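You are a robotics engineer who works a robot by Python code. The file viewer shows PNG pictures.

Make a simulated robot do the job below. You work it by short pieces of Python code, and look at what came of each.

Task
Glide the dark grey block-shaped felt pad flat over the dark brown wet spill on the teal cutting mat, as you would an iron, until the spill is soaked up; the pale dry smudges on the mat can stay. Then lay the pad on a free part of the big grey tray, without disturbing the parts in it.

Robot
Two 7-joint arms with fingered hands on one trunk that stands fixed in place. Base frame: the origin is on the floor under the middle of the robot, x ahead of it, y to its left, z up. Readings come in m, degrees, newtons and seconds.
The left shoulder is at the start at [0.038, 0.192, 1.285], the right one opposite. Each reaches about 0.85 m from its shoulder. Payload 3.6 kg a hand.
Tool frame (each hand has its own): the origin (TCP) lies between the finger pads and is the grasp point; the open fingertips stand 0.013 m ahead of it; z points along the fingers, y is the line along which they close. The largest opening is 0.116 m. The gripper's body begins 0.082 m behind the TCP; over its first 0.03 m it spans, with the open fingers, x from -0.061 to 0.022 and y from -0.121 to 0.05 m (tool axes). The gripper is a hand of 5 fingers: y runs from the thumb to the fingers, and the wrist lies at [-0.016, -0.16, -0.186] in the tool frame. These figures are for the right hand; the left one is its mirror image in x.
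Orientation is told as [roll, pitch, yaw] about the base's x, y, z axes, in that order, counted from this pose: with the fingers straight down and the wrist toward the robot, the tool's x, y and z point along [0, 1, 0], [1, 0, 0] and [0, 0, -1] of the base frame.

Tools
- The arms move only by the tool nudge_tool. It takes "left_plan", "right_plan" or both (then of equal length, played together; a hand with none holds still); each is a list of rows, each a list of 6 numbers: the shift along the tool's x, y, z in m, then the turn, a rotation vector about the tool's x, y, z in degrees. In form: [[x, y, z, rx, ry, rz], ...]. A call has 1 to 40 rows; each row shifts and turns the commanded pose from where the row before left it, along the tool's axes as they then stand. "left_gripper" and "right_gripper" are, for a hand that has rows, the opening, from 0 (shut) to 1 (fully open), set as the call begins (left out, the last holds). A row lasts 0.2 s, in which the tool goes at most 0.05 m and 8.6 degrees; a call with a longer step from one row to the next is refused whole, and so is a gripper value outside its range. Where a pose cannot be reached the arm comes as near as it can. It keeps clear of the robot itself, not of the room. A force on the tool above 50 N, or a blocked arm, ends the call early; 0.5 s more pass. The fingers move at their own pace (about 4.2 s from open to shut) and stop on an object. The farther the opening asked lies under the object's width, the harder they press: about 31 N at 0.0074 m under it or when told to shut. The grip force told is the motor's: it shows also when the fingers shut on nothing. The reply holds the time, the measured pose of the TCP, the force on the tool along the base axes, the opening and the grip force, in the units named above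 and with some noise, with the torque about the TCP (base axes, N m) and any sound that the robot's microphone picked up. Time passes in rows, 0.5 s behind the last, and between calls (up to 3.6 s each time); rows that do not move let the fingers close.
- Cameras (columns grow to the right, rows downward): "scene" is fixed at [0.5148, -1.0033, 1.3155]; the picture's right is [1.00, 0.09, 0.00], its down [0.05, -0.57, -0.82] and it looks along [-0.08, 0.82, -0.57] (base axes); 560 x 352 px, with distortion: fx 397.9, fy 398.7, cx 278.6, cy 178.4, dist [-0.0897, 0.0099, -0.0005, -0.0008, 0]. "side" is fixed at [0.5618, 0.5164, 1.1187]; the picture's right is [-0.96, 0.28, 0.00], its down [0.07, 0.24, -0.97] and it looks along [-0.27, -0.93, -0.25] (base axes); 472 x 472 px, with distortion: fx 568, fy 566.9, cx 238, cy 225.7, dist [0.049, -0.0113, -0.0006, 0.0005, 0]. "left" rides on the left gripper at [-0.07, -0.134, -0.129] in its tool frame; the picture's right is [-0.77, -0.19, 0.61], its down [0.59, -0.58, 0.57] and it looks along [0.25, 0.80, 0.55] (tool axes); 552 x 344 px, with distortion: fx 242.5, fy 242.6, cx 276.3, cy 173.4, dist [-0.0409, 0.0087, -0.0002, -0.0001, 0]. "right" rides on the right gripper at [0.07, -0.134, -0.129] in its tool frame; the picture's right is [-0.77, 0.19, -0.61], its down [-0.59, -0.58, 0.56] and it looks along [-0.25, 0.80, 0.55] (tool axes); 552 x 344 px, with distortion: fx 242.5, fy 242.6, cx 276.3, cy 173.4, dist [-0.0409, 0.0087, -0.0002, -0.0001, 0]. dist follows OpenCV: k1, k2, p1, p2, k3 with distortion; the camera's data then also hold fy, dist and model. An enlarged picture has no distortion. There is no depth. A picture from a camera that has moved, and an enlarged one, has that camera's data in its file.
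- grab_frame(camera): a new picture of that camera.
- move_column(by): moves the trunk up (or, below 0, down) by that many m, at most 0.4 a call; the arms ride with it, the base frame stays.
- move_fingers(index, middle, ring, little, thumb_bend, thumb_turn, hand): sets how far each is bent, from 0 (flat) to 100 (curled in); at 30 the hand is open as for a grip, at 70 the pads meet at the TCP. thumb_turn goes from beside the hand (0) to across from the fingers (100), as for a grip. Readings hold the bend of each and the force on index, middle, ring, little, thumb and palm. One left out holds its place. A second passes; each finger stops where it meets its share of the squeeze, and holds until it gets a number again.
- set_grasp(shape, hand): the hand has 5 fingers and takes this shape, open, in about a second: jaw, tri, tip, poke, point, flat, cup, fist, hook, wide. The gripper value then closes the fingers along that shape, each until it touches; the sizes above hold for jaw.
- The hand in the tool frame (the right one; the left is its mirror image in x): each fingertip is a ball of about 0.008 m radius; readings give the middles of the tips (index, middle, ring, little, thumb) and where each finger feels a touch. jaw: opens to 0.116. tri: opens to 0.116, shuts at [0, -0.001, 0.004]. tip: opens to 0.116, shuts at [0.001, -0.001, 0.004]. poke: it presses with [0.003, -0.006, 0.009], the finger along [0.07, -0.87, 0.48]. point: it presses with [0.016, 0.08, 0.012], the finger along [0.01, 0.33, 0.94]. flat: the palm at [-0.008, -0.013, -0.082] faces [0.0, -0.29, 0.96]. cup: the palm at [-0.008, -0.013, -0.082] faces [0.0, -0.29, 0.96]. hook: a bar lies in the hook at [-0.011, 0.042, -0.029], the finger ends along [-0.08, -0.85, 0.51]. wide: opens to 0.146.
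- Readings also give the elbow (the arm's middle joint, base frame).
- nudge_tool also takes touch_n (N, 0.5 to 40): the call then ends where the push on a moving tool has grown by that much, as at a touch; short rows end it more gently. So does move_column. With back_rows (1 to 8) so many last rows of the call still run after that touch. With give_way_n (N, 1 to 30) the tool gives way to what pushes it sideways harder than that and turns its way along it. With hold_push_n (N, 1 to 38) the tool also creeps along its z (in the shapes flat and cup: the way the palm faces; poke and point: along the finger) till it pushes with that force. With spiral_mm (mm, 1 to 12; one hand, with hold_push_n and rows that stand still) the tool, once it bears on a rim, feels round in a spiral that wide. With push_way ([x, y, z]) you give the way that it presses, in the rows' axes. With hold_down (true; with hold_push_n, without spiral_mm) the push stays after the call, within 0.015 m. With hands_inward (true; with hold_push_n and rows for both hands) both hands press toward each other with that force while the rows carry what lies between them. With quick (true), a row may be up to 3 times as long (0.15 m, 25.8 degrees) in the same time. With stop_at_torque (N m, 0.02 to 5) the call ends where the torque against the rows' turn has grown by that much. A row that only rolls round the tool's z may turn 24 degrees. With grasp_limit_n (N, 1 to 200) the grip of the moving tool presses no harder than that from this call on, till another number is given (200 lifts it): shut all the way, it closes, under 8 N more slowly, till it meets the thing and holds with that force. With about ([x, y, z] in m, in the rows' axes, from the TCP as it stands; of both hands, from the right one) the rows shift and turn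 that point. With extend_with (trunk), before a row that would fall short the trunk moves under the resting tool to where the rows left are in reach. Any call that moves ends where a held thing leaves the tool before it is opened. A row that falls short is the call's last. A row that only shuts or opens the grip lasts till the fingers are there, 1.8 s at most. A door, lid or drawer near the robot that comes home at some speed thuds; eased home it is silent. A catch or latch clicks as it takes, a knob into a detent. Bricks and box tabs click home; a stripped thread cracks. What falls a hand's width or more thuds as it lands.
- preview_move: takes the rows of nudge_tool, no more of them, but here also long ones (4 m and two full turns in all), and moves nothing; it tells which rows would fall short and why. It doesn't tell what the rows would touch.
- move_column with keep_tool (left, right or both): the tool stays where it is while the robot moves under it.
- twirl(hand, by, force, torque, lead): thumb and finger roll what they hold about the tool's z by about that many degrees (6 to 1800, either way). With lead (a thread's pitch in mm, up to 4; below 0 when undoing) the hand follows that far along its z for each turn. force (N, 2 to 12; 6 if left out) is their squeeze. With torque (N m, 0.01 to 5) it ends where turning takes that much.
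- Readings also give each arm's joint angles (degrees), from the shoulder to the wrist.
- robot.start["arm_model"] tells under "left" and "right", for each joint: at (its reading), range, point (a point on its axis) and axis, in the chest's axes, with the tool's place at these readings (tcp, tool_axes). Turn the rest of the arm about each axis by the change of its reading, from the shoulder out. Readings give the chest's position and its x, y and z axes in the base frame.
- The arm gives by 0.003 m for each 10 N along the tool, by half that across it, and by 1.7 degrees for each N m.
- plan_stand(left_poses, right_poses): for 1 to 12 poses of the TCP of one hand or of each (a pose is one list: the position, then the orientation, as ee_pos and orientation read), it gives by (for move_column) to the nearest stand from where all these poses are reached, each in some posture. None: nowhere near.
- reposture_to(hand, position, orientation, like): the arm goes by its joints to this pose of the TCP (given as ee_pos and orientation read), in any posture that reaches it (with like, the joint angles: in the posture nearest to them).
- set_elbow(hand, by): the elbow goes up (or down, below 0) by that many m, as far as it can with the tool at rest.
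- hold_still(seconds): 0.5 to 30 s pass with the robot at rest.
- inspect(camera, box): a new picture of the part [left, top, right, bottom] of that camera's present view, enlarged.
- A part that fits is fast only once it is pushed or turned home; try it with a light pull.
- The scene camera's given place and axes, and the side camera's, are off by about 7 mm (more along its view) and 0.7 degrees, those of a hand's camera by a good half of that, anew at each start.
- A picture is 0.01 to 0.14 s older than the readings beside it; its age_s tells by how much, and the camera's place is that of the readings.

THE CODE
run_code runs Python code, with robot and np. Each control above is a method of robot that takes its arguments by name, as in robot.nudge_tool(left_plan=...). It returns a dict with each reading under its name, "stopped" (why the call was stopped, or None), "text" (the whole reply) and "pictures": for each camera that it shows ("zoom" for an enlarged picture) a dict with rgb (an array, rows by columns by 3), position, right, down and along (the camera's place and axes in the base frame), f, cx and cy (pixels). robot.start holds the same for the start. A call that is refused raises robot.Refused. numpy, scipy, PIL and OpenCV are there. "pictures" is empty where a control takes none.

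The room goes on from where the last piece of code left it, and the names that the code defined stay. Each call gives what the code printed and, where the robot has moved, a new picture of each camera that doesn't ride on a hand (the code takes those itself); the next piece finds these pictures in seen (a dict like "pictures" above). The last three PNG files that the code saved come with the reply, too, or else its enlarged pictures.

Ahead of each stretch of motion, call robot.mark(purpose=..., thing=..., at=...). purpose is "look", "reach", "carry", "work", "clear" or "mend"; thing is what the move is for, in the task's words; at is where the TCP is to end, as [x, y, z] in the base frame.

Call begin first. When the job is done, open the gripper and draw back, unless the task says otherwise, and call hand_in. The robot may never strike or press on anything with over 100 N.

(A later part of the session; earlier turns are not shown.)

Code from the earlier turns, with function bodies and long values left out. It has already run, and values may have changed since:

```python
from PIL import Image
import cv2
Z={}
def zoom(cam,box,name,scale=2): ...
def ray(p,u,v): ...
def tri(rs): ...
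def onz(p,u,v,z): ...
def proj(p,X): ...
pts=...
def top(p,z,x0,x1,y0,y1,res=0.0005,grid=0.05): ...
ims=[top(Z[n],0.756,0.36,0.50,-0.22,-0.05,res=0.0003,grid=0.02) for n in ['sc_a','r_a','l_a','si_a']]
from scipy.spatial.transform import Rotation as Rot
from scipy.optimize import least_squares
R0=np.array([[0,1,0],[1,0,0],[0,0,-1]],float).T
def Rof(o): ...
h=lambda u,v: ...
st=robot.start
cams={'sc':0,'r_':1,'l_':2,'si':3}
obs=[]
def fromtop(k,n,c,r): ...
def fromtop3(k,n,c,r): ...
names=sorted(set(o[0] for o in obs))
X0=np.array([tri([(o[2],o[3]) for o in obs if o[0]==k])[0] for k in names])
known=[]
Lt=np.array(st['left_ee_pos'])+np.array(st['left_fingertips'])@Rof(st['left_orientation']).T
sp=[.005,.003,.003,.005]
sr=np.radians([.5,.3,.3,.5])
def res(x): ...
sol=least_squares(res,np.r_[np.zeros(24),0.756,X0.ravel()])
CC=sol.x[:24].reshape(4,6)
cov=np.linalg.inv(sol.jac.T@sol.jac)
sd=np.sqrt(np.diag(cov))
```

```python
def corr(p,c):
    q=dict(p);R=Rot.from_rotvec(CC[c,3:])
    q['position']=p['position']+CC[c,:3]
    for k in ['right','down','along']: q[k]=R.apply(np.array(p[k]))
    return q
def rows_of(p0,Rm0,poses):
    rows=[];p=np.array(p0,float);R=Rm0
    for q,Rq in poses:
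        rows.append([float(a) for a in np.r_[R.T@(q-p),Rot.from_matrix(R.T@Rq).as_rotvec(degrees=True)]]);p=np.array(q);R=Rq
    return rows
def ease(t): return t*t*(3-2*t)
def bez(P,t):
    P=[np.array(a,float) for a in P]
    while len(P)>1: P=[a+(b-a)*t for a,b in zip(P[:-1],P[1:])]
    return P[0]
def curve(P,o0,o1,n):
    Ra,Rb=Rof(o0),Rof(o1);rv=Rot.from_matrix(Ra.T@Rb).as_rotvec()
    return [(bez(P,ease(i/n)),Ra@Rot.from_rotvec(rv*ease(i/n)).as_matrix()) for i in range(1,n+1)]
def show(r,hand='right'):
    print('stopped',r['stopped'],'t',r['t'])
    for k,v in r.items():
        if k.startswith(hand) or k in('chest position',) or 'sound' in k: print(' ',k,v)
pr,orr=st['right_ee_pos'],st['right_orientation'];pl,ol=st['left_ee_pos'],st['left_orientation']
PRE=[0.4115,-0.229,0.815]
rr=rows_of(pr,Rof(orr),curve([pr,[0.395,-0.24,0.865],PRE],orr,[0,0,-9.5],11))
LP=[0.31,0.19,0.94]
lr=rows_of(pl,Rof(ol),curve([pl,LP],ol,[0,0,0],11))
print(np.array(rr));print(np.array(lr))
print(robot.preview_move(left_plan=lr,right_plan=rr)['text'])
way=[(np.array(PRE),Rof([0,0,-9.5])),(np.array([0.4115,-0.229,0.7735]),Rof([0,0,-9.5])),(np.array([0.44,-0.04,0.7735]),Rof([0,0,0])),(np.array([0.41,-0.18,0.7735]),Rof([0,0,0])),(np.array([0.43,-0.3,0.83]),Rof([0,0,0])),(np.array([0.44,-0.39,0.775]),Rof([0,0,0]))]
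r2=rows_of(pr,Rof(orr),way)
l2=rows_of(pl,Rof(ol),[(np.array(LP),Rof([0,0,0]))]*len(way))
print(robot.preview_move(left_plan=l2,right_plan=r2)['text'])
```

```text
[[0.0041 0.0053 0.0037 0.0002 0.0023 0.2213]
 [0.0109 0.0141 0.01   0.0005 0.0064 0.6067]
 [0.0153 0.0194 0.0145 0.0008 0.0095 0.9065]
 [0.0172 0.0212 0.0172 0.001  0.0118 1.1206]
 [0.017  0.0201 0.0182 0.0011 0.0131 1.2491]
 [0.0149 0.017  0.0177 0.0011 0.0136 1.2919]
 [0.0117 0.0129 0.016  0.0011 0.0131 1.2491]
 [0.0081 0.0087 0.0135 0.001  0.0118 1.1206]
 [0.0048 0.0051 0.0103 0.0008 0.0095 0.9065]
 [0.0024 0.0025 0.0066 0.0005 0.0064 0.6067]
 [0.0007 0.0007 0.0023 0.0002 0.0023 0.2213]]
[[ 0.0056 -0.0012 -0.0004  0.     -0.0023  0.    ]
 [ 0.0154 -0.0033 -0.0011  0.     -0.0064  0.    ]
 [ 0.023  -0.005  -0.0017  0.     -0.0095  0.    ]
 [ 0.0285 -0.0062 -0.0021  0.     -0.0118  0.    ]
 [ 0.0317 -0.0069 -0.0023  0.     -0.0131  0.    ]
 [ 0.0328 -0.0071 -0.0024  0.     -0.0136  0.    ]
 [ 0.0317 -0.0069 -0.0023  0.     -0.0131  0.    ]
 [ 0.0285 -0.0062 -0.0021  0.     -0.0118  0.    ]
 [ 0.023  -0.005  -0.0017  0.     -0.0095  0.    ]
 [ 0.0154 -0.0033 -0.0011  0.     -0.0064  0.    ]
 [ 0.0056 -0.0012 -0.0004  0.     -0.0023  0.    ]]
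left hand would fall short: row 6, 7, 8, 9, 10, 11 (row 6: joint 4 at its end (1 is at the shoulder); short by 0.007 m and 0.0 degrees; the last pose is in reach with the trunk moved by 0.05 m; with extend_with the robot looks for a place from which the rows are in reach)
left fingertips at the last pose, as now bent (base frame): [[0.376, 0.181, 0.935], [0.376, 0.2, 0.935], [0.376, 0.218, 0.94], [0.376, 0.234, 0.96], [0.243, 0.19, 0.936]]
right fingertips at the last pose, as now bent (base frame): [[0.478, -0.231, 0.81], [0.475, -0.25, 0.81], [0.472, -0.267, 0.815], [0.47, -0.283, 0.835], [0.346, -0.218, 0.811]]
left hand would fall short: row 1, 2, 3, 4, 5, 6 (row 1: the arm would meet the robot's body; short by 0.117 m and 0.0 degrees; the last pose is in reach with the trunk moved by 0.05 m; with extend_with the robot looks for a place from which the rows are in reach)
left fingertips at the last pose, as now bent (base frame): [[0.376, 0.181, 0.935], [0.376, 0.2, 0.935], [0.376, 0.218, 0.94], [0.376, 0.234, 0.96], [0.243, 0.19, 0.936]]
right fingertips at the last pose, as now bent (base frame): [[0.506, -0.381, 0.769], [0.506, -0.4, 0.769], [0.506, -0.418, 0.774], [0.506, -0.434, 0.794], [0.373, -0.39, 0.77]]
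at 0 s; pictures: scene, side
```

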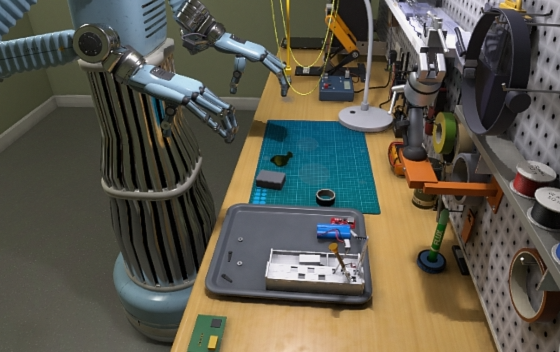

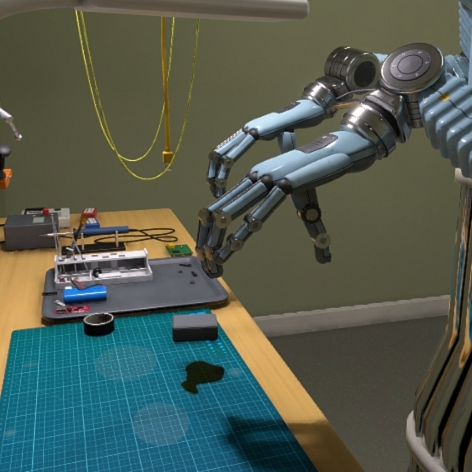

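```python
for LP in ([0.365,0.18,0.915],[0.37,0.18,0.905]):
    lr=rows_of(pl,Rof(ol),curve([pl,LP],ol,[0,0,0],11))
    print(LP,robot.preview_move(left_plan=lr,right_plan=rr)['text'])
```

```text
[0.365, 0.18, 0.915] every row is in reach
left fingertips at the last pose, as now bent (base frame): [[0.431, 0.171, 0.91], [0.431, 0.19, 0.91], [0.431, 0.208, 0.915], [0.431, 0.224, 0.935], [0.298, 0.18, 0.911]]
right fingertips at the last pose, as now bent (base frame): [[0.478, -0.231, 0.81], [0.475, -0.25, 0.81], [0.472, -0.267, 0.815], [0.47, -0.283, 0.835], [0.346, -0.218, 0.811]]
[0.37, 0.18, 0.905] every row is in reach
left fingertips at the last pose, as now bent (base frame): [[0.436, 0.171, 0.9], [0.436, 0.19, 0.9], [0.436, 0.208, 0.905], [0.436, 0.224, 0.925], [0.303, 0.18, 0.901]]
right fingertips at the last pose, as now bent (base frame): [[0.478, -0.231, 0.81], [0.475, -0.25, 0.81], [0.472, -0.267, 0.815], [0.47, -0.283, 0.835], [0.346, -0.218, 0.811]]
at 0 s; pictures: scene, side
```

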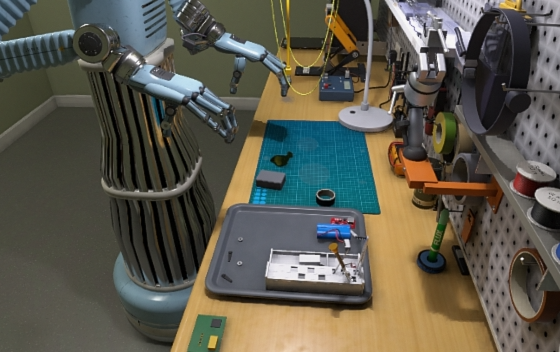

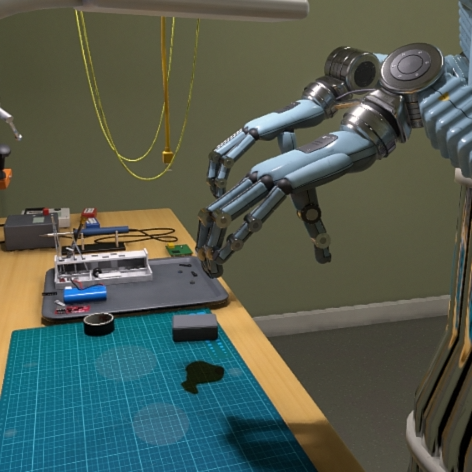

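```python
LP=[0.365,0.18,0.915]
lr=rows_of(pl,Rof(ol),curve([pl,LP],ol,[0,0,0],11))
robot.mark(purpose='reach',thing='dark grey felt pad',at=[0.4115,-0.229,0.7735])
r=robot.set_grasp(shape='tri',hand='right')
r=robot.nudge_tool(left_plan=lr,right_plan=rr,right_gripper=0.78)
show(r);print(r['left_ee_pos'],r['pictures'].keys())
p=robot.grab_frame(camera='right')['pictures']['right'];Z['r_1']=p
Image.fromarray(p['rgb']).resize((1104,688),Image.LANCZOS).save('r1.png')
print(proj(p,sol.x[25:].reshape(-1,3)[:4]))
```

```text
stopped None t 3.8
  right_ee_pos [0.4127, -0.2287, 0.8152]
  right_orientation [0.2, 0.3, -9.4]
  right_ft_force [-0.3, -0.8, -0.5]
  right_torque [0.02, 0.03, -0.01]
  right_opening 0.0908
  right_grasp_force 0.1
  right_shape tri
  right_bend [39.0, 39.0, 95.0, 96.0, 39.0, 99.0]
  right_finger forces [0.0, 0.1, 0.0, 0.0, 0.0, 0.0]
  right_fingertips [[0.0089, 0.0528, 0.0046], [-0.0092, 0.0531, 0.0054], [-0.0246, -0.0265, -0.0511], [-0.0369, -0.029, -0.0601], [0.0002, -0.054, 0.0044]]
  right_joint angles [-14.3, 13.7, -8.1, 117.0, -5.3, -53.8, 23.1]
  right_elbow [-0.0365, -0.2619, 0.9832]
  right joints allow a turn about the tool's z of [20.0, -40.0]
  chest position [0.0111, 0.0002, 1.2855]
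[0.3656, 0.1814, 0.9132] dict_keys([])
[[214.9528 257.1933]
 [240.2543 202.3046]
 [274.6865 226.4672]
 [259.2661 284.442 ]]
at 4 s; pictures: scene, side, r1.png
```

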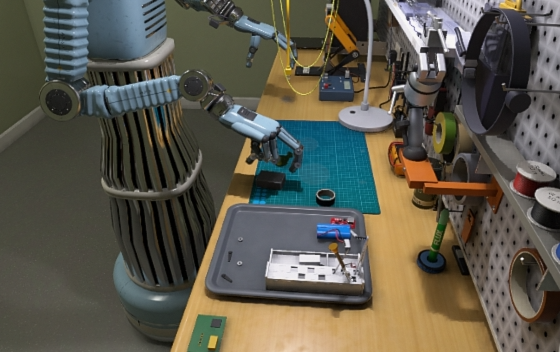

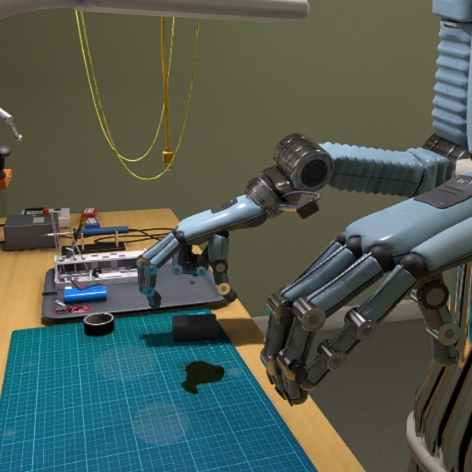

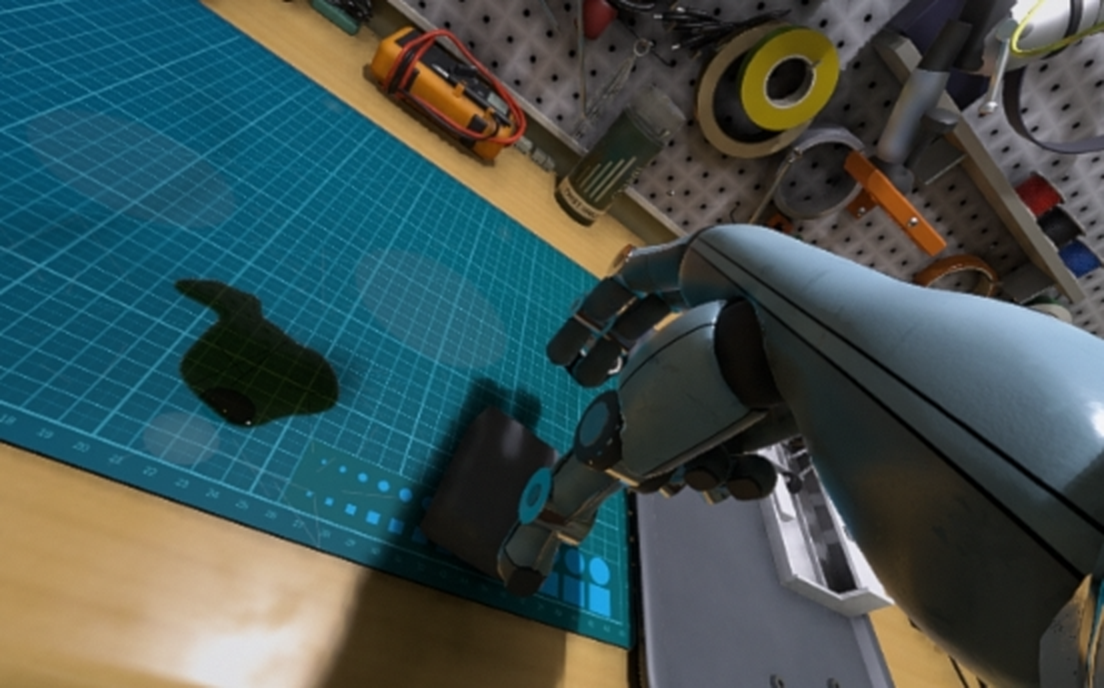

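```python
def gam(a,g=0.6): return (255*(a/255.)**g).astype(np.uint8)
p=zoom('right',[140,190,310,310],'r_d')
Image.fromarray(gam(p['rgb'])).resize((p['rgb'].shape[1]*2,p['rgb'].shape[0]*2),Image.LANCZOS).save('r_d.png')
XX=dict(zip(names,sol.x[25:].reshape(-1,3)))
for k in XX: print(k,proj(p,XX[k])*2+.5)
p=zoom('side',[130,240,250,360],'si_d')
p=zoom('scene',[230,130,320,200],'sc_d')
T=np.array(r['right_ee_pos'])+np.array(r['right_fingertips'])@Rof(r['right_orientation']).T
print(T);print(proj(corr(Z['si_d'],3),T)*2+.5);print(proj(corr(Z['sc_d'],0),T)*2+.5)
```

```text
A [[501.2409 381.453 ]]
B [[645.8238  69.4913]]
C [[839.811  205.7312]]
D [[752.2655 536.6458]]
ci1 [[161.6655 238.7081]]
ci2 [[216.0392 260.1636]]
m1 [[1001.6826 -253.4047]]
m2 [[-6190.3805 -1493.2339]]
m3 [[-280.3658 -275.1211]]
sq1 [[115.2034 331.5856]]
sq2 [[173.6434 354.6787]]
[[ 0.4662 -0.2285  0.8104]
 [ 0.4636 -0.2464  0.8095]
 [ 0.3828 -0.2489  0.8664]
 [ 0.3783 -0.2606  0.8753]
 [ 0.3594 -0.2197  0.8111]]
[[198.9487 496.9588]
 [199.804  463.4453]
 [626.5483 123.8437]
 [634.6291  57.3765]
 [791.749  449.4563]]
[[750.5823 359.8609]
 [733.8114 404.7539]
 [374.3674 182.5341]
 [344.9423 173.6012]
 [304.8367 317.0852]]
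at 4 s; pictures: r_d.png, si_d.png, sc_d.png
```

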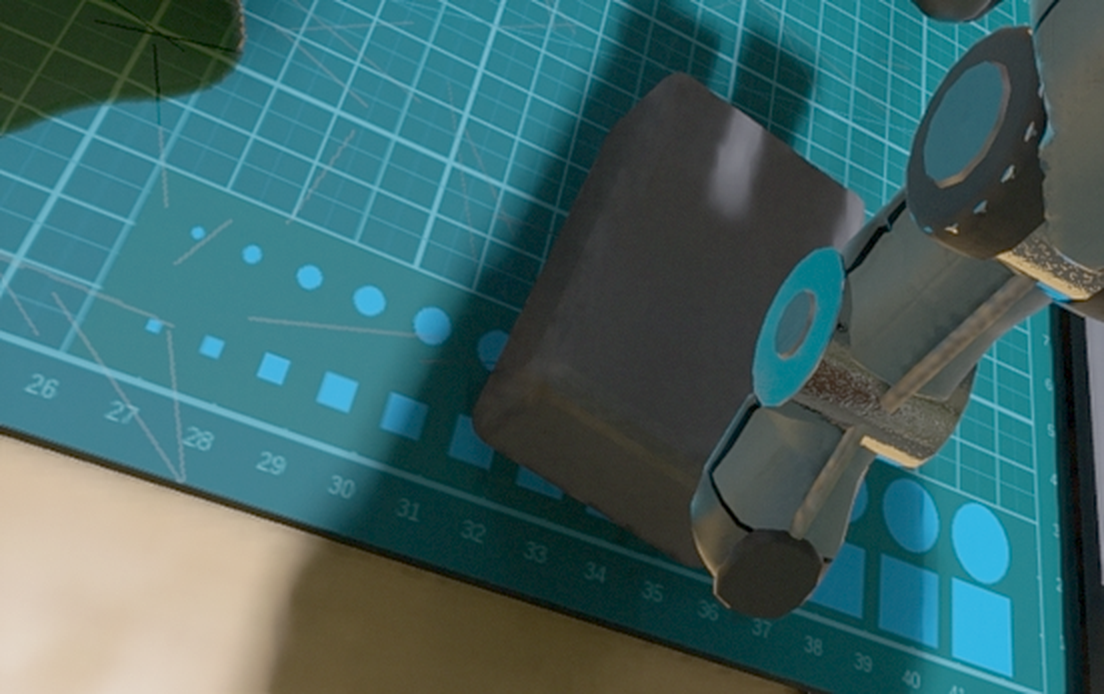

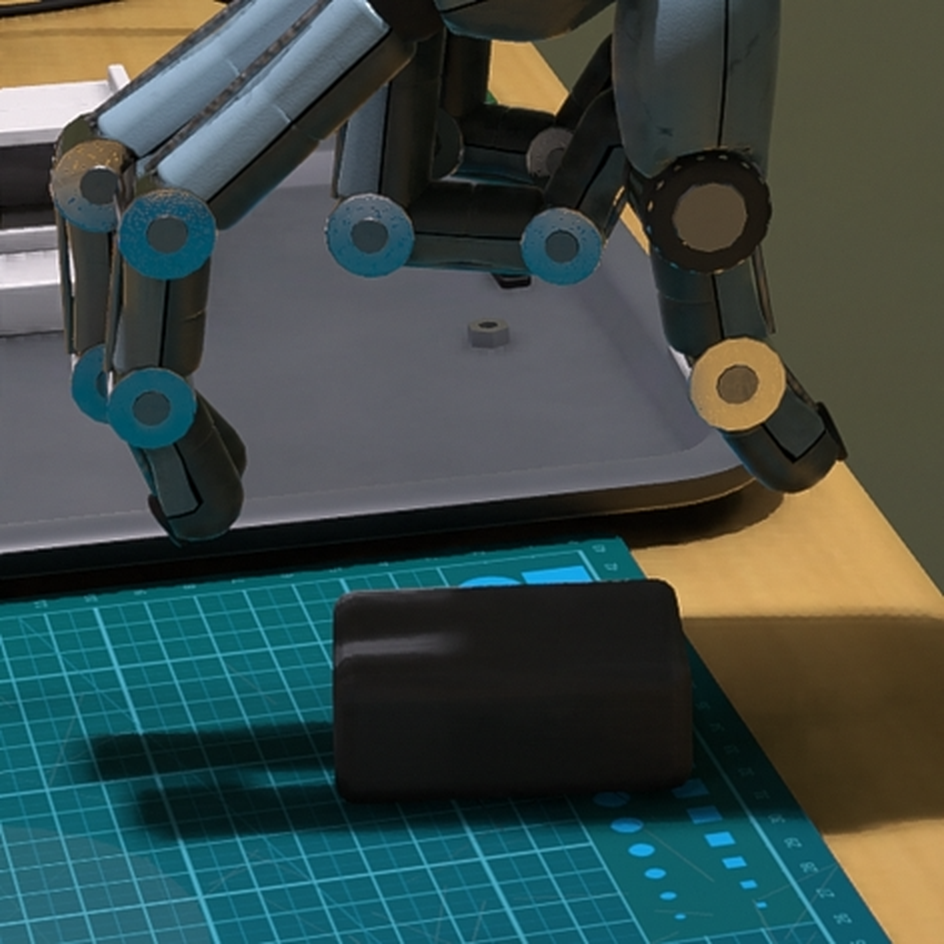

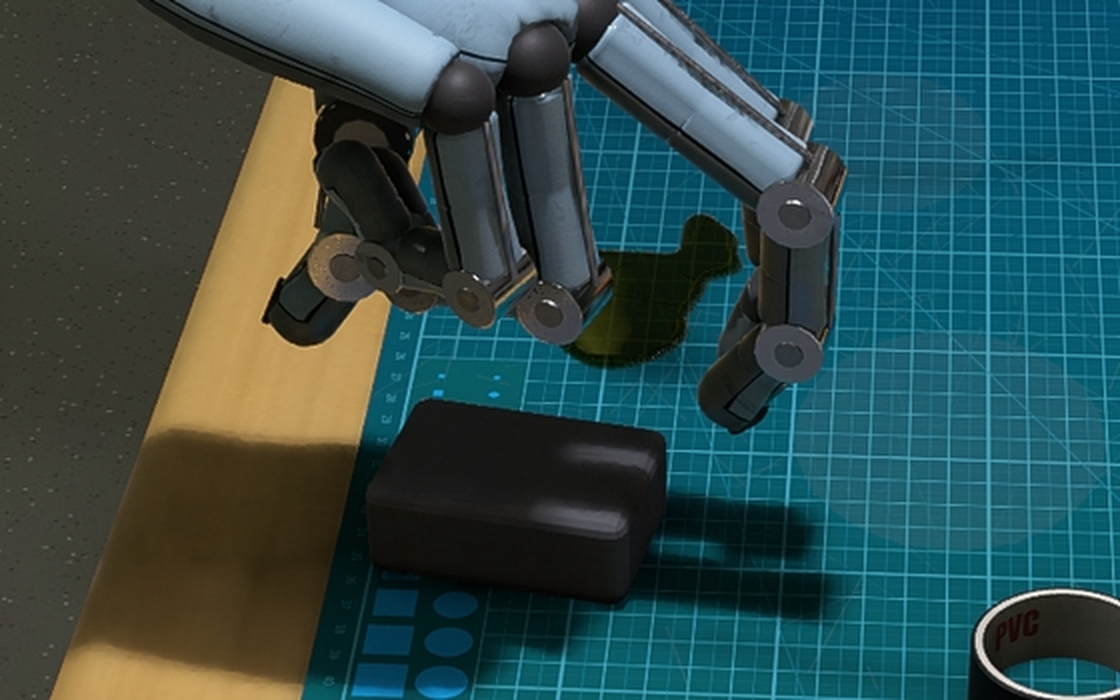

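```python
known+= [(T[0],3)+ray(Z['si_d'],*h(200,500)),(T[4],3)+ray(Z['si_d'],*h(793,450)),(T[1],0)+ray(Z['sc_d'],*h(731,401)),(T[4],0)+ray(Z['sc_d'],*h(304,313))]
known=known[3:]
for k,uv in {'ci1':(198,232),'ci2':(252,254),'sq1':(154,326),'sq2':(211,347),'B':(678,68),'C':(868,203)}.items():
    print(k,tri([ray(Z['r_d'],*h(*uv))]+[(o[2],o[3]) for o in obs if o[0]==k and o[1]==1]))
sol=least_squares(res,sol.x)
CC=sol.x[:24].reshape(4,6);print(CC,sol.x[24],sol.cost)
XX=dict(zip(names,sol.x[25:].reshape(-1,3)));print(XX)
zm=sol.x[24]
c=np.mean([XX[k] for k in 'ABCD'],0);print(c)
def box(p,c,yaw,L,W,z0,z1,name,s=2):
    im=np.array(Image.fromarray(gam(p['rgb'])).resize((p['rgb'].shape[1]*s,p['rgb'].shape[0]*s),Image.LANCZOS))
    R=Rot.from_euler('z',yaw,degrees=True)
    P=np.array([np.r_[(R.apply([a*L/2,b*W/2,0])[:2]+c[:2]),z] for z in(z0,z1) for a,b in[(1,1),(1,-1),(-1,-1),(-1,1)]])
    uv=np.round((proj(p,P)+.5)*s-.5).astype(int)
    for i,j in [(0,1),(1,2),(2,3),(3,0),(4,5),(5,6),(6,7),(7,4),(0,4),(1,5),(2,6),(3,7)]: cv2.line(im,tuple(map(int,uv[i])),tuple(map(int,uv[j])),(255,255,0),1)
    Image.fromarray(im).save(name)
box(corr(Z['si_a'],3),c,-9.5,0.064,0.044,zm,zm+0.0245,'b1.png');box(corr(Z['sc_a'],0),c,-9.5,0.064,0.044,zm,zm+0.0245,'b2.png')
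print('thumb IP',tri([ray(corr(Z['si_d'],3),*h(738,383)),ray(corr(Z['sc_d'],0),*h(343,267))]))
```

```text
ci1 (array([ 0.3967, -0.1602,  0.7607]), [np.float64(0.7), np.float64(0.7)])
ci2 (array([ 0.3969, -0.1681,  0.7602]), [np.float64(0.5), np.float64(0.5)])
sq1 (array([ 0.3821, -0.1605,  0.7611]), [np.float64(0.6), np.float64(0.6)])
sq2 (array([ 0.3826, -0.1683,  0.76  ]), [np.float64(0.6), np.float64(0.6)])
B (array([ 0.4457, -0.2164,  0.7824]), [np.float64(0.9), np.float64(0.9)])
C (array([ 0.4389, -0.2587,  0.7817]), [np.float64(0.9), np.float64(0.9)])
[[-0.0023 -0.0049  0.0021  0.0002  0.0101  0.0039]
 [ 0.0004  0.0016 -0.0035  0.0004  0.0048  0.0035]
 [ 0.     -0.0001  0.0013 -0.0003  0.0007 -0.001 ]
 [-0.0002 -0.0022 -0.0032  0.0045  0.0006 -0.    ]] 0.7546721345931505 7.833523648316282
{'A': array([ 0.3834, -0.2026,  0.7781]), 'B': array([ 0.4456, -0.2131,  0.7777]), 'C': array([ 0.4387, -0.2562,  0.7771]), 'D': array([ 0.3764, -0.2456,  0.7771]), 'ci1': array([ 0.3969, -0.1574,  0.7547]), 'ci2': array([ 0.397 , -0.1653,  0.7546]), 'm1': array([ 0.6646, -0.3211,  0.7547]), 'm2': array([0.3602, 0.1186, 0.7547]), 'm3': array([ 0.4433, -0.0726,  0.7548]), 'sq1': array([ 0.3826, -0.1576,  0.7546]), 'sq2': array([ 0.3824, -0.1656,  0.7546])}
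[ 0.411  -0.2294  0.7775]
thumb IP (array([ 0.3698, -0.2202,  0.8254]), [np.float64(0.2), np.float64(0.2)])
at 4 s; pictures: b1.png, b2.png
```

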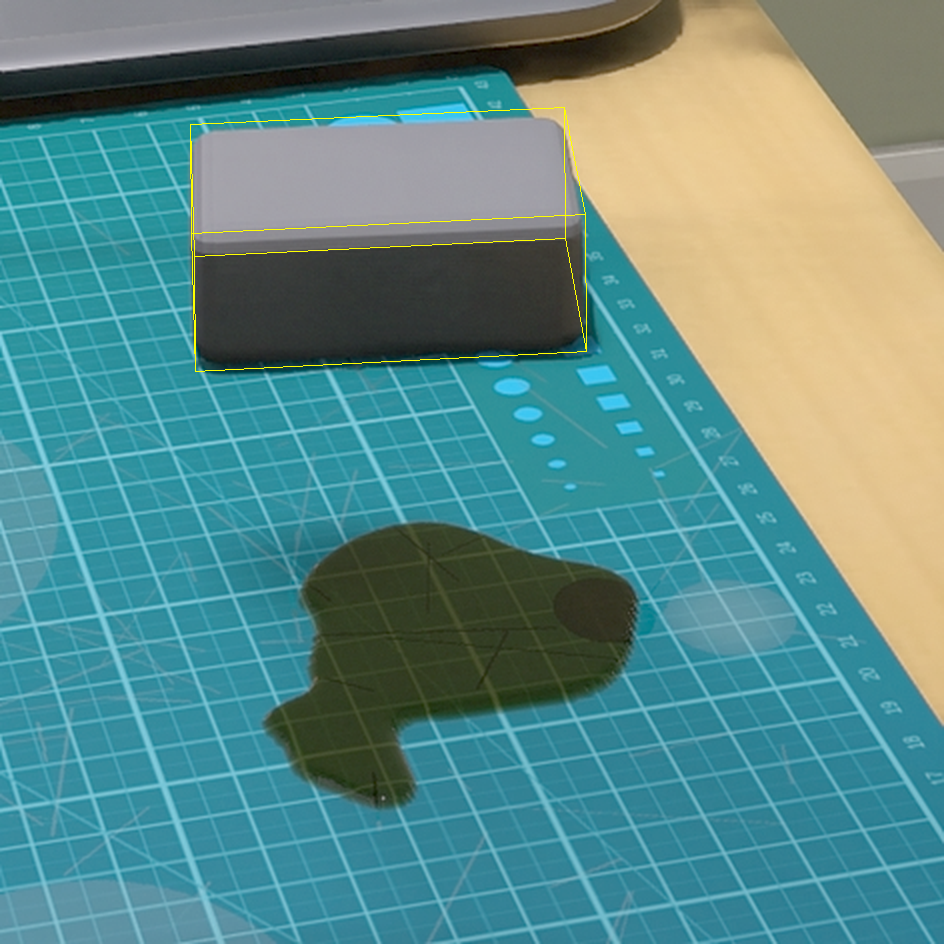

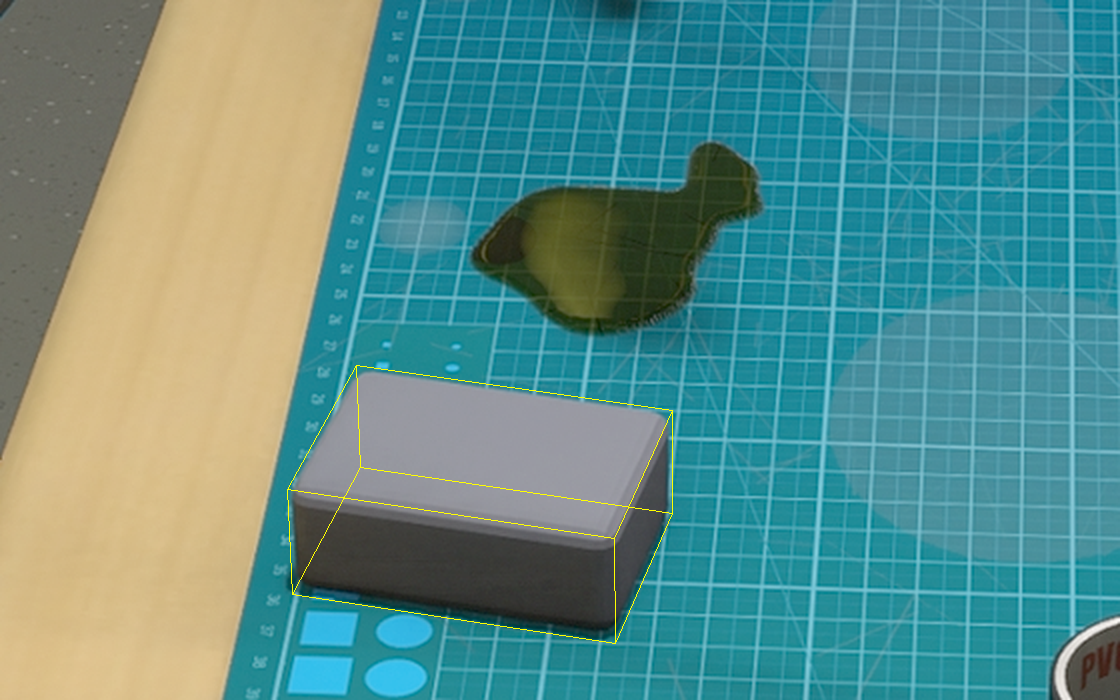

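```python
cur_p=np.array(PRE);cur_o=[0,0,-9.5]
G=[0.4075,-0.229,0.7735];GO=[0,-3,-9.5]
robot.mark(purpose='reach',thing='dark grey felt pad',at=G)
rows=rows_of(cur_p,Rof(cur_o),curve([cur_p,[G[0],G[1],0.80],G],cur_o,GO,6))
r=robot.nudge_tool(right_plan=rows,touch_n=4)
show(r)
if r['stopped'] is None:
    cur_p=np.array(G);cur_o=GO
    r=robot.nudge_tool(right_plan=[[0]*6],right_gripper=0.0,grasp_limit_n=16)
    show(r);print(r['text'])
zoom('side',[130,250,250,370],'si_e');zoom('scene',[230,140,320,210],'sc_e');zoom('right',[200,140,400,320],'r_e')
```

```text
stopped None t 6.1
  right_ee_pos [0.4083, -0.2286, 0.7717]
  right_orientation [0.1, -2.8, -9.3]
  right_ft_force [0.2, 0.0, -0.3]
  right_torque [-0.01, 0.03, 0.01]
  right_opening 0.0908
  right_grasp_force 0.0
  right_shape tri
  right_bend [39.0, 39.0, 95.0, 96.0, 39.0, 99.0]
  right_finger forces [0.1, 0.0, 0.1, 0.1, 0.0, 0.1]
  right_fingertips [[0.0089, 0.0528, 0.0046], [-0.0092, 0.0531, 0.0054], [-0.0246, -0.0265, -0.0511], [-0.0369, -0.029, -0.0601], [0.0002, -0.054, 0.0044]]
  right_joint angles [-16.2, 13.6, -10.4, 108.6, -11.4, -41.2, 28.7]
  right_elbow [-0.0444, -0.2605, 0.9839]
  right joints allow a turn about the tool's z of [10.0, -50.0]
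  chest position [0.0113, 0.0003, 1.2848]
stopped None t 10.4
  right_ee_pos [0.4083, -0.2284, 0.7735]
  right_orientation [0.1, -2.8, -9.3]
  right_ft_force [1.5, 0.2, 3.0]
  right_mean force [0.23, 0.02, 0.94]
  right_torque [0.03, 0.03, 0.03]
  right_opening 0.0269
  right_grasp_force 16.4
  right_shape tri
  right_bend [68.0, 68.0, 99.0, 100.0, 54.0, 100.0]
  right_finger forces [0.0, 0.1, 0.1, 0.0, 0.0, 0.0]
  right_fingertips [[0.0084, 0.0104, 0.0039], [-0.0098, 0.0113, 0.0045], [-0.0246, -0.0263, -0.0573], [-0.0369, -0.0279, -0.0674], [0.0002, -0.0287, 0.005]]
  right_joint angles [-16.2, 13.6, -10.4, 108.8, -11.3, -41.4, 28.7]
  right_elbow [-0.0444, -0.2605, 0.9839]
  right joints allow a turn about the tool's z of [10.0, -50.0]
  chest position [0.0111, 0.0004, 1.2849]
t: 10.4
left_ee_pos: [0.3651, 0.1811, 0.9132]
left_orientation: [0.1, 0.0, 0.0]
left_ft_force: [0.1, 0.7, 0.9]
left_mean force: [-0.15, -0.1, 0.0]
left_torque: [-0.02, -0.01, 0.01]
left_opening: 0.1162
left_grasp_force: 0.0
left_shape: jaw
left_bend: [30.0, 30.0, 30.0, 30.0, 30.0, 98.0]
left_finger forces: [0.0, 0.1, 0.0, 0.0, 0.1, 0.0]
left_fingertips: [[-0.0089, 0.0662, 0.0055], [0.0106, 0.066, 0.0052], [0.0271, 0.0654, 0.0003], [0.0435, 0.0656, -0.0196], [0.0, -0.0672, 0.0044]]
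left_joint angles: [-1.1, 54.0, -37.0, 141.5, -3.8, -73.1, 62.8]
left_elbow: [0.0434, 0.4343, 1.0868]
right_ee_pos: [0.4083, -0.2284, 0.7735]
right_orientation: [0.1, -2.8, -9.3]
right_ft_force: [1.5, 0.2, 3.0]
right_mean force: [0.23, 0.02, 0.94]
right_torque: [0.03, 0.03, 0.03]
right_opening: 0.0269
right_grasp_force: 16.4
right_shape: tri
right_bend: [68.0, 68.0, 99.0, 100.0, 54.0, 100.0]
right_finger forces: [0.0, 0.1, 0.1, 0.0, 0.0, 0.0]
right_fingertips: [[0.0084, 0.0104, 0.0039], [-0.0098, 0.0113, 0.0045], [-0.0246, -0.0263, -0.0573], [-0.0369, -0.0279, -0.0674], [0.0002, -0.0287, 0.005]]
right_joint angles: [-16.2, 13.6, -10.4, 108.8, -11.3, -41.4, 28.7]
right_elbow: [-0.0444, -0.2605, 0.9839]
right joints allow a turn about the tool's z of: [10.0, -50.0]
trunk travel left (down, up): [-0.478, 0.284]
chest position: [0.0111, 0.0004, 1.2849]
chest axes: [[0.9993, 0.0, -0.0383], [0.0, 1.0, -0.0002], [0.0383, 0.0002, 0.9993]]
at 10 s; pictures: scene, side, si_e.png, sc_e.png, r_e.png
```

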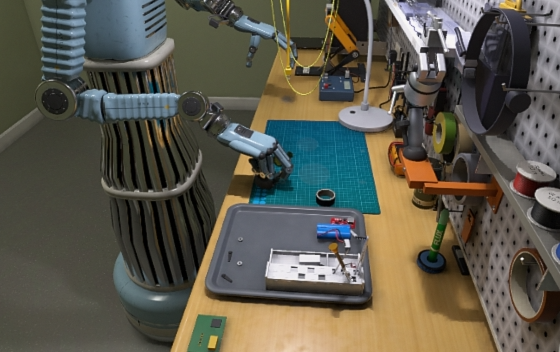

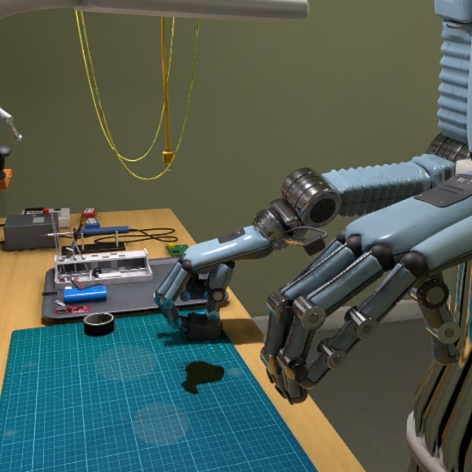

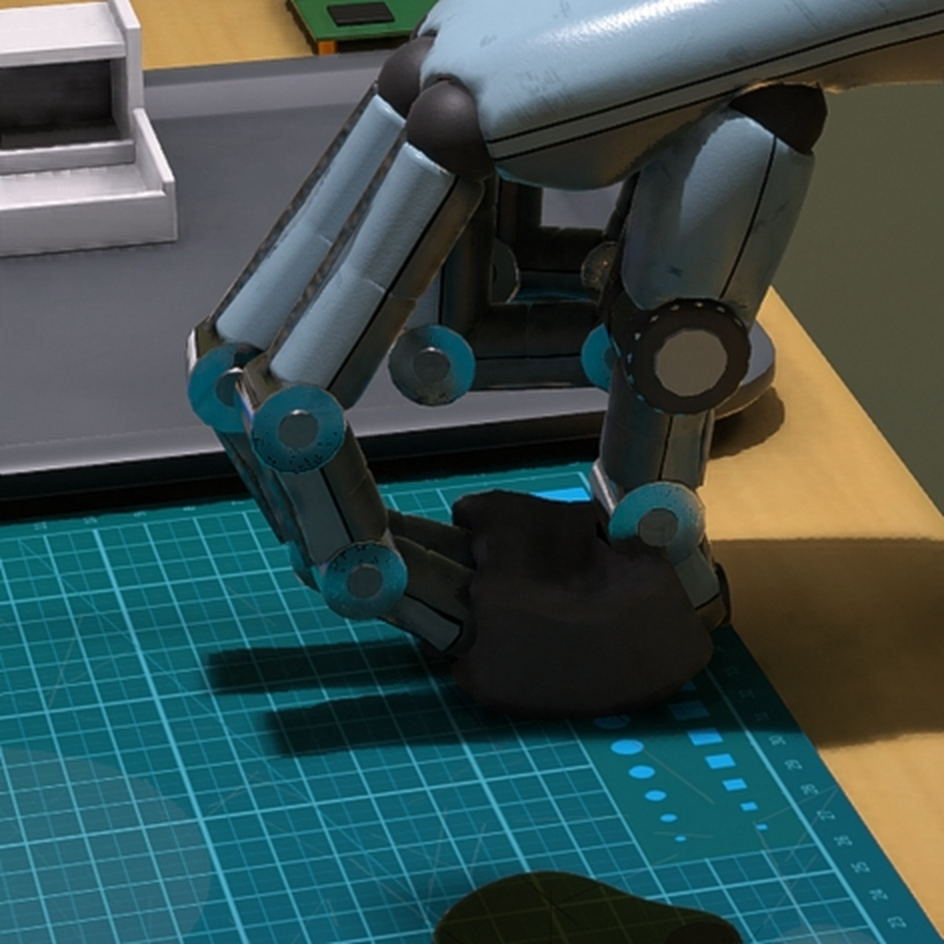

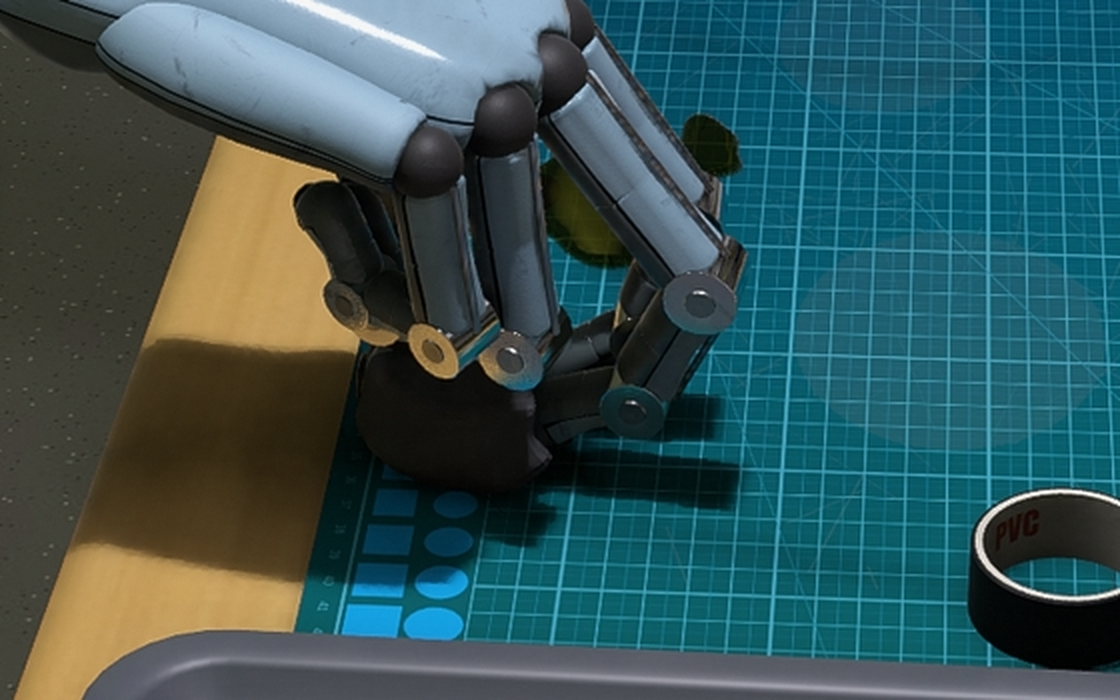

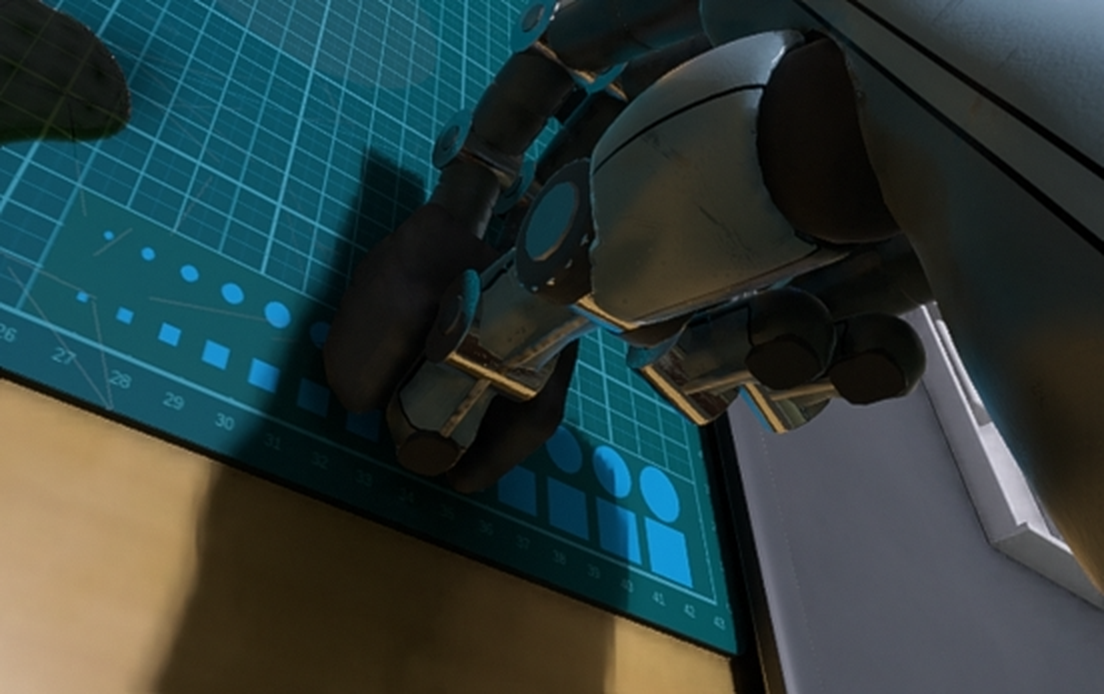

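```python
robot.mark(purpose='mend',thing='dark grey felt pad',at=G)
r=robot.nudge_tool(right_plan=[[0]*6],right_gripper=0.45)
show(r)
def zoomg(cam,box,name,g=0.6):
    p=robot.inspect(camera=cam,box=box)['pictures']['zoom'];Z[name]=p
    Image.fromarray(gam(p['rgb'],g)).resize((p['rgb'].shape[1]*2,p['rgb'].shape[0]*2),Image.LANCZOS).save(name+'.png');return p
zoomg('side',[145,270,235,360],'si_e');zoomg('scene',[240,150,310,200],'sc_e');zoomg('right',[200,140,400,320],'r_e');
```

```text
stopped None t 11.9
  right_ee_pos [0.4085, -0.2285, 0.773]
  right_orientation [0.1, -2.9, -9.3]
  right_ft_force [0.5, -0.2, 1.2]
  right_mean force [0.28, -0.12, 0.99]
  right_torque [0.0, 0.01, -0.01]
  right_opening 0.0429
  right_grasp_force 3.2
  right_shape tri
  right_bend [56.0, 56.0, 97.0, 99.0, 54.0, 100.0]
  right_finger forces [0.0, 0.0, 0.0, 0.0, 0.0, 0.0]
  right_fingertips [[0.0086, 0.0286, 0.0036], [-0.0088, 0.0282, 0.0037], [-0.0247, -0.0275, -0.0547], [-0.0369, -0.0291, -0.065], [-0.0005, -0.0311, 0.0052]]
  right_joint angles [-16.2, 13.6, -10.4, 108.7, -11.4, -41.2, 28.7]
  right_elbow [-0.0444, -0.2605, 0.9839]
  right joints allow a turn about the tool's z of [10.0, -50.0]
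  chest position [0.0113, 0.0003, 1.2849]
at 12 s; pictures: scene, side, si_e.png, sc_e.png, r_e.png
```

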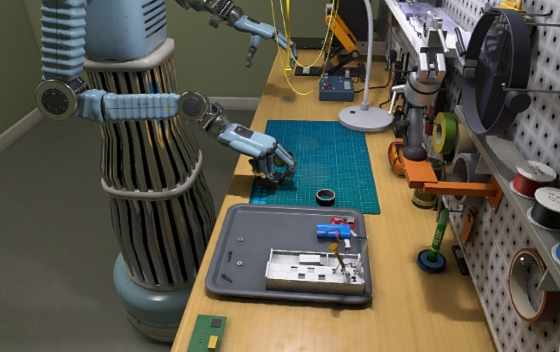

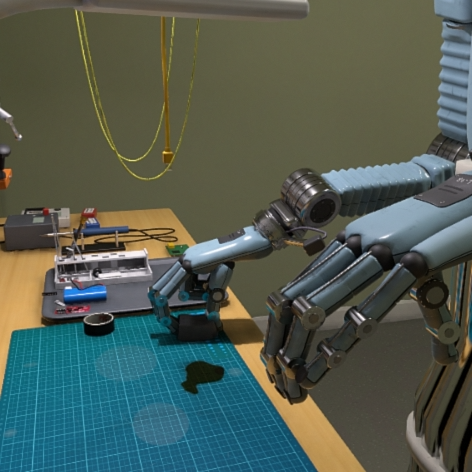

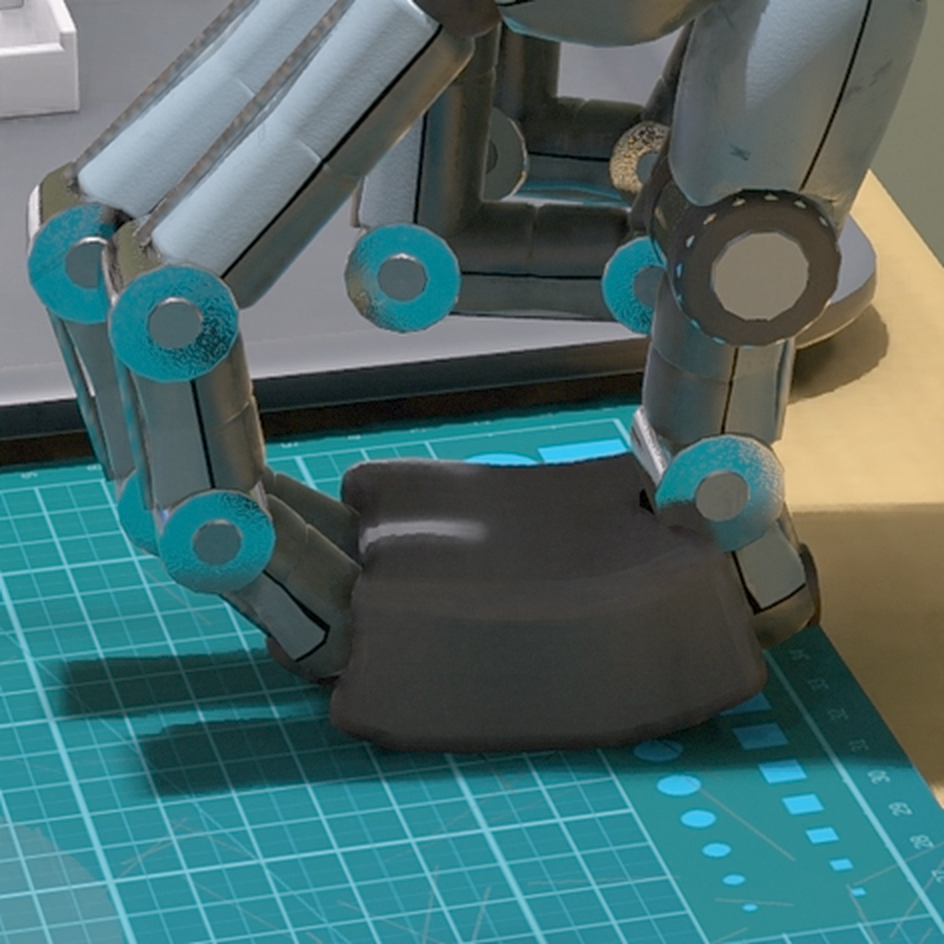

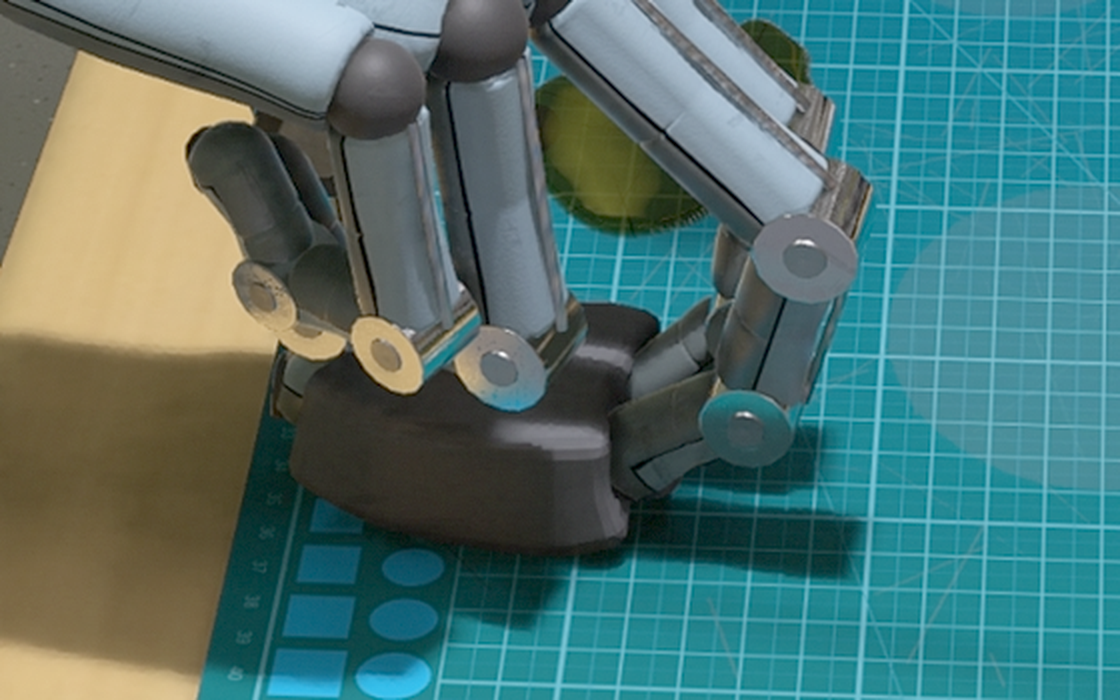

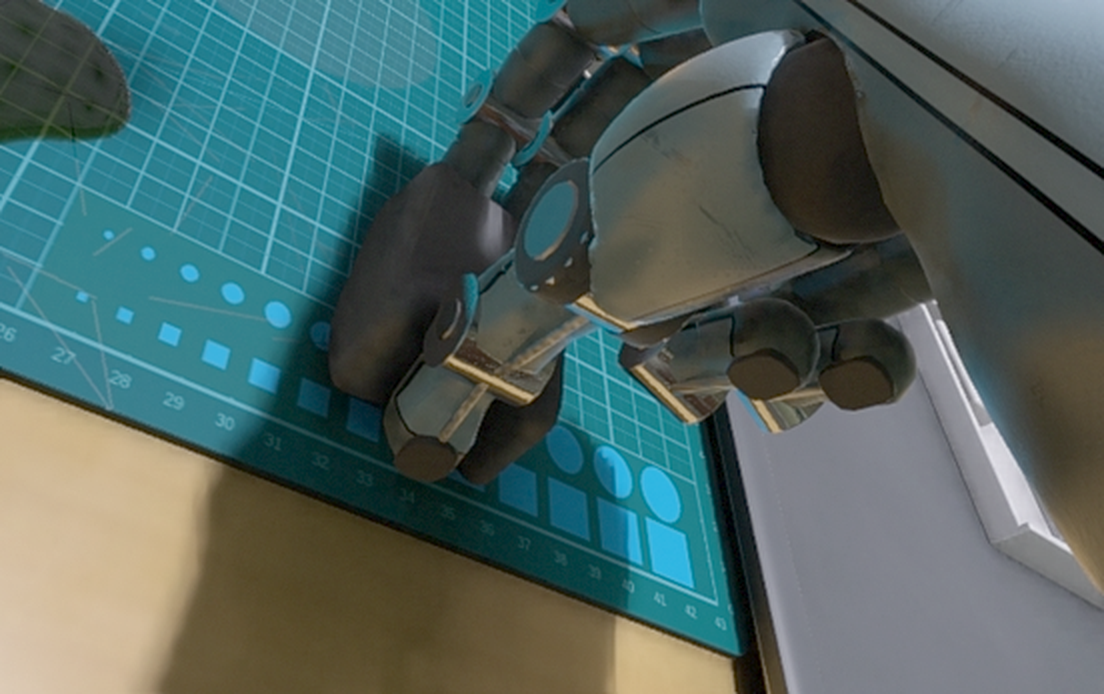

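```python
g=robot.grab_frame(camera='side');print(g.keys(),g['text'])
T=np.array(r['right_ee_pos'])+np.array(r['right_fingertips'])@Rof(r['right_orientation']).T
print(T);print(proj(corr(Z['si_e'],3),T)*2+.5)
zoomg('side',[145,270,235,360],'si_f');zoomg('left',[400,0,552,110],'l_f');
```

```text
dict_keys(['stopped', 'text', 'taken', 'pictures']) taken
[[ 0.4383 -0.2247  0.7709]
 [ 0.4351 -0.2418  0.7707]
 [ 0.3747 -0.2481  0.8262]
 [ 0.3706 -0.2598  0.8364]
 [ 0.378  -0.224   0.7662]]
[[331.946  611.4414]
 [332.9679 558.8758]
 [743.4481 123.4266]
 [750.8247  24.8399]
 [765.2773 593.3753]]
at 12 s; pictures: si_f.png, l_f.png
```

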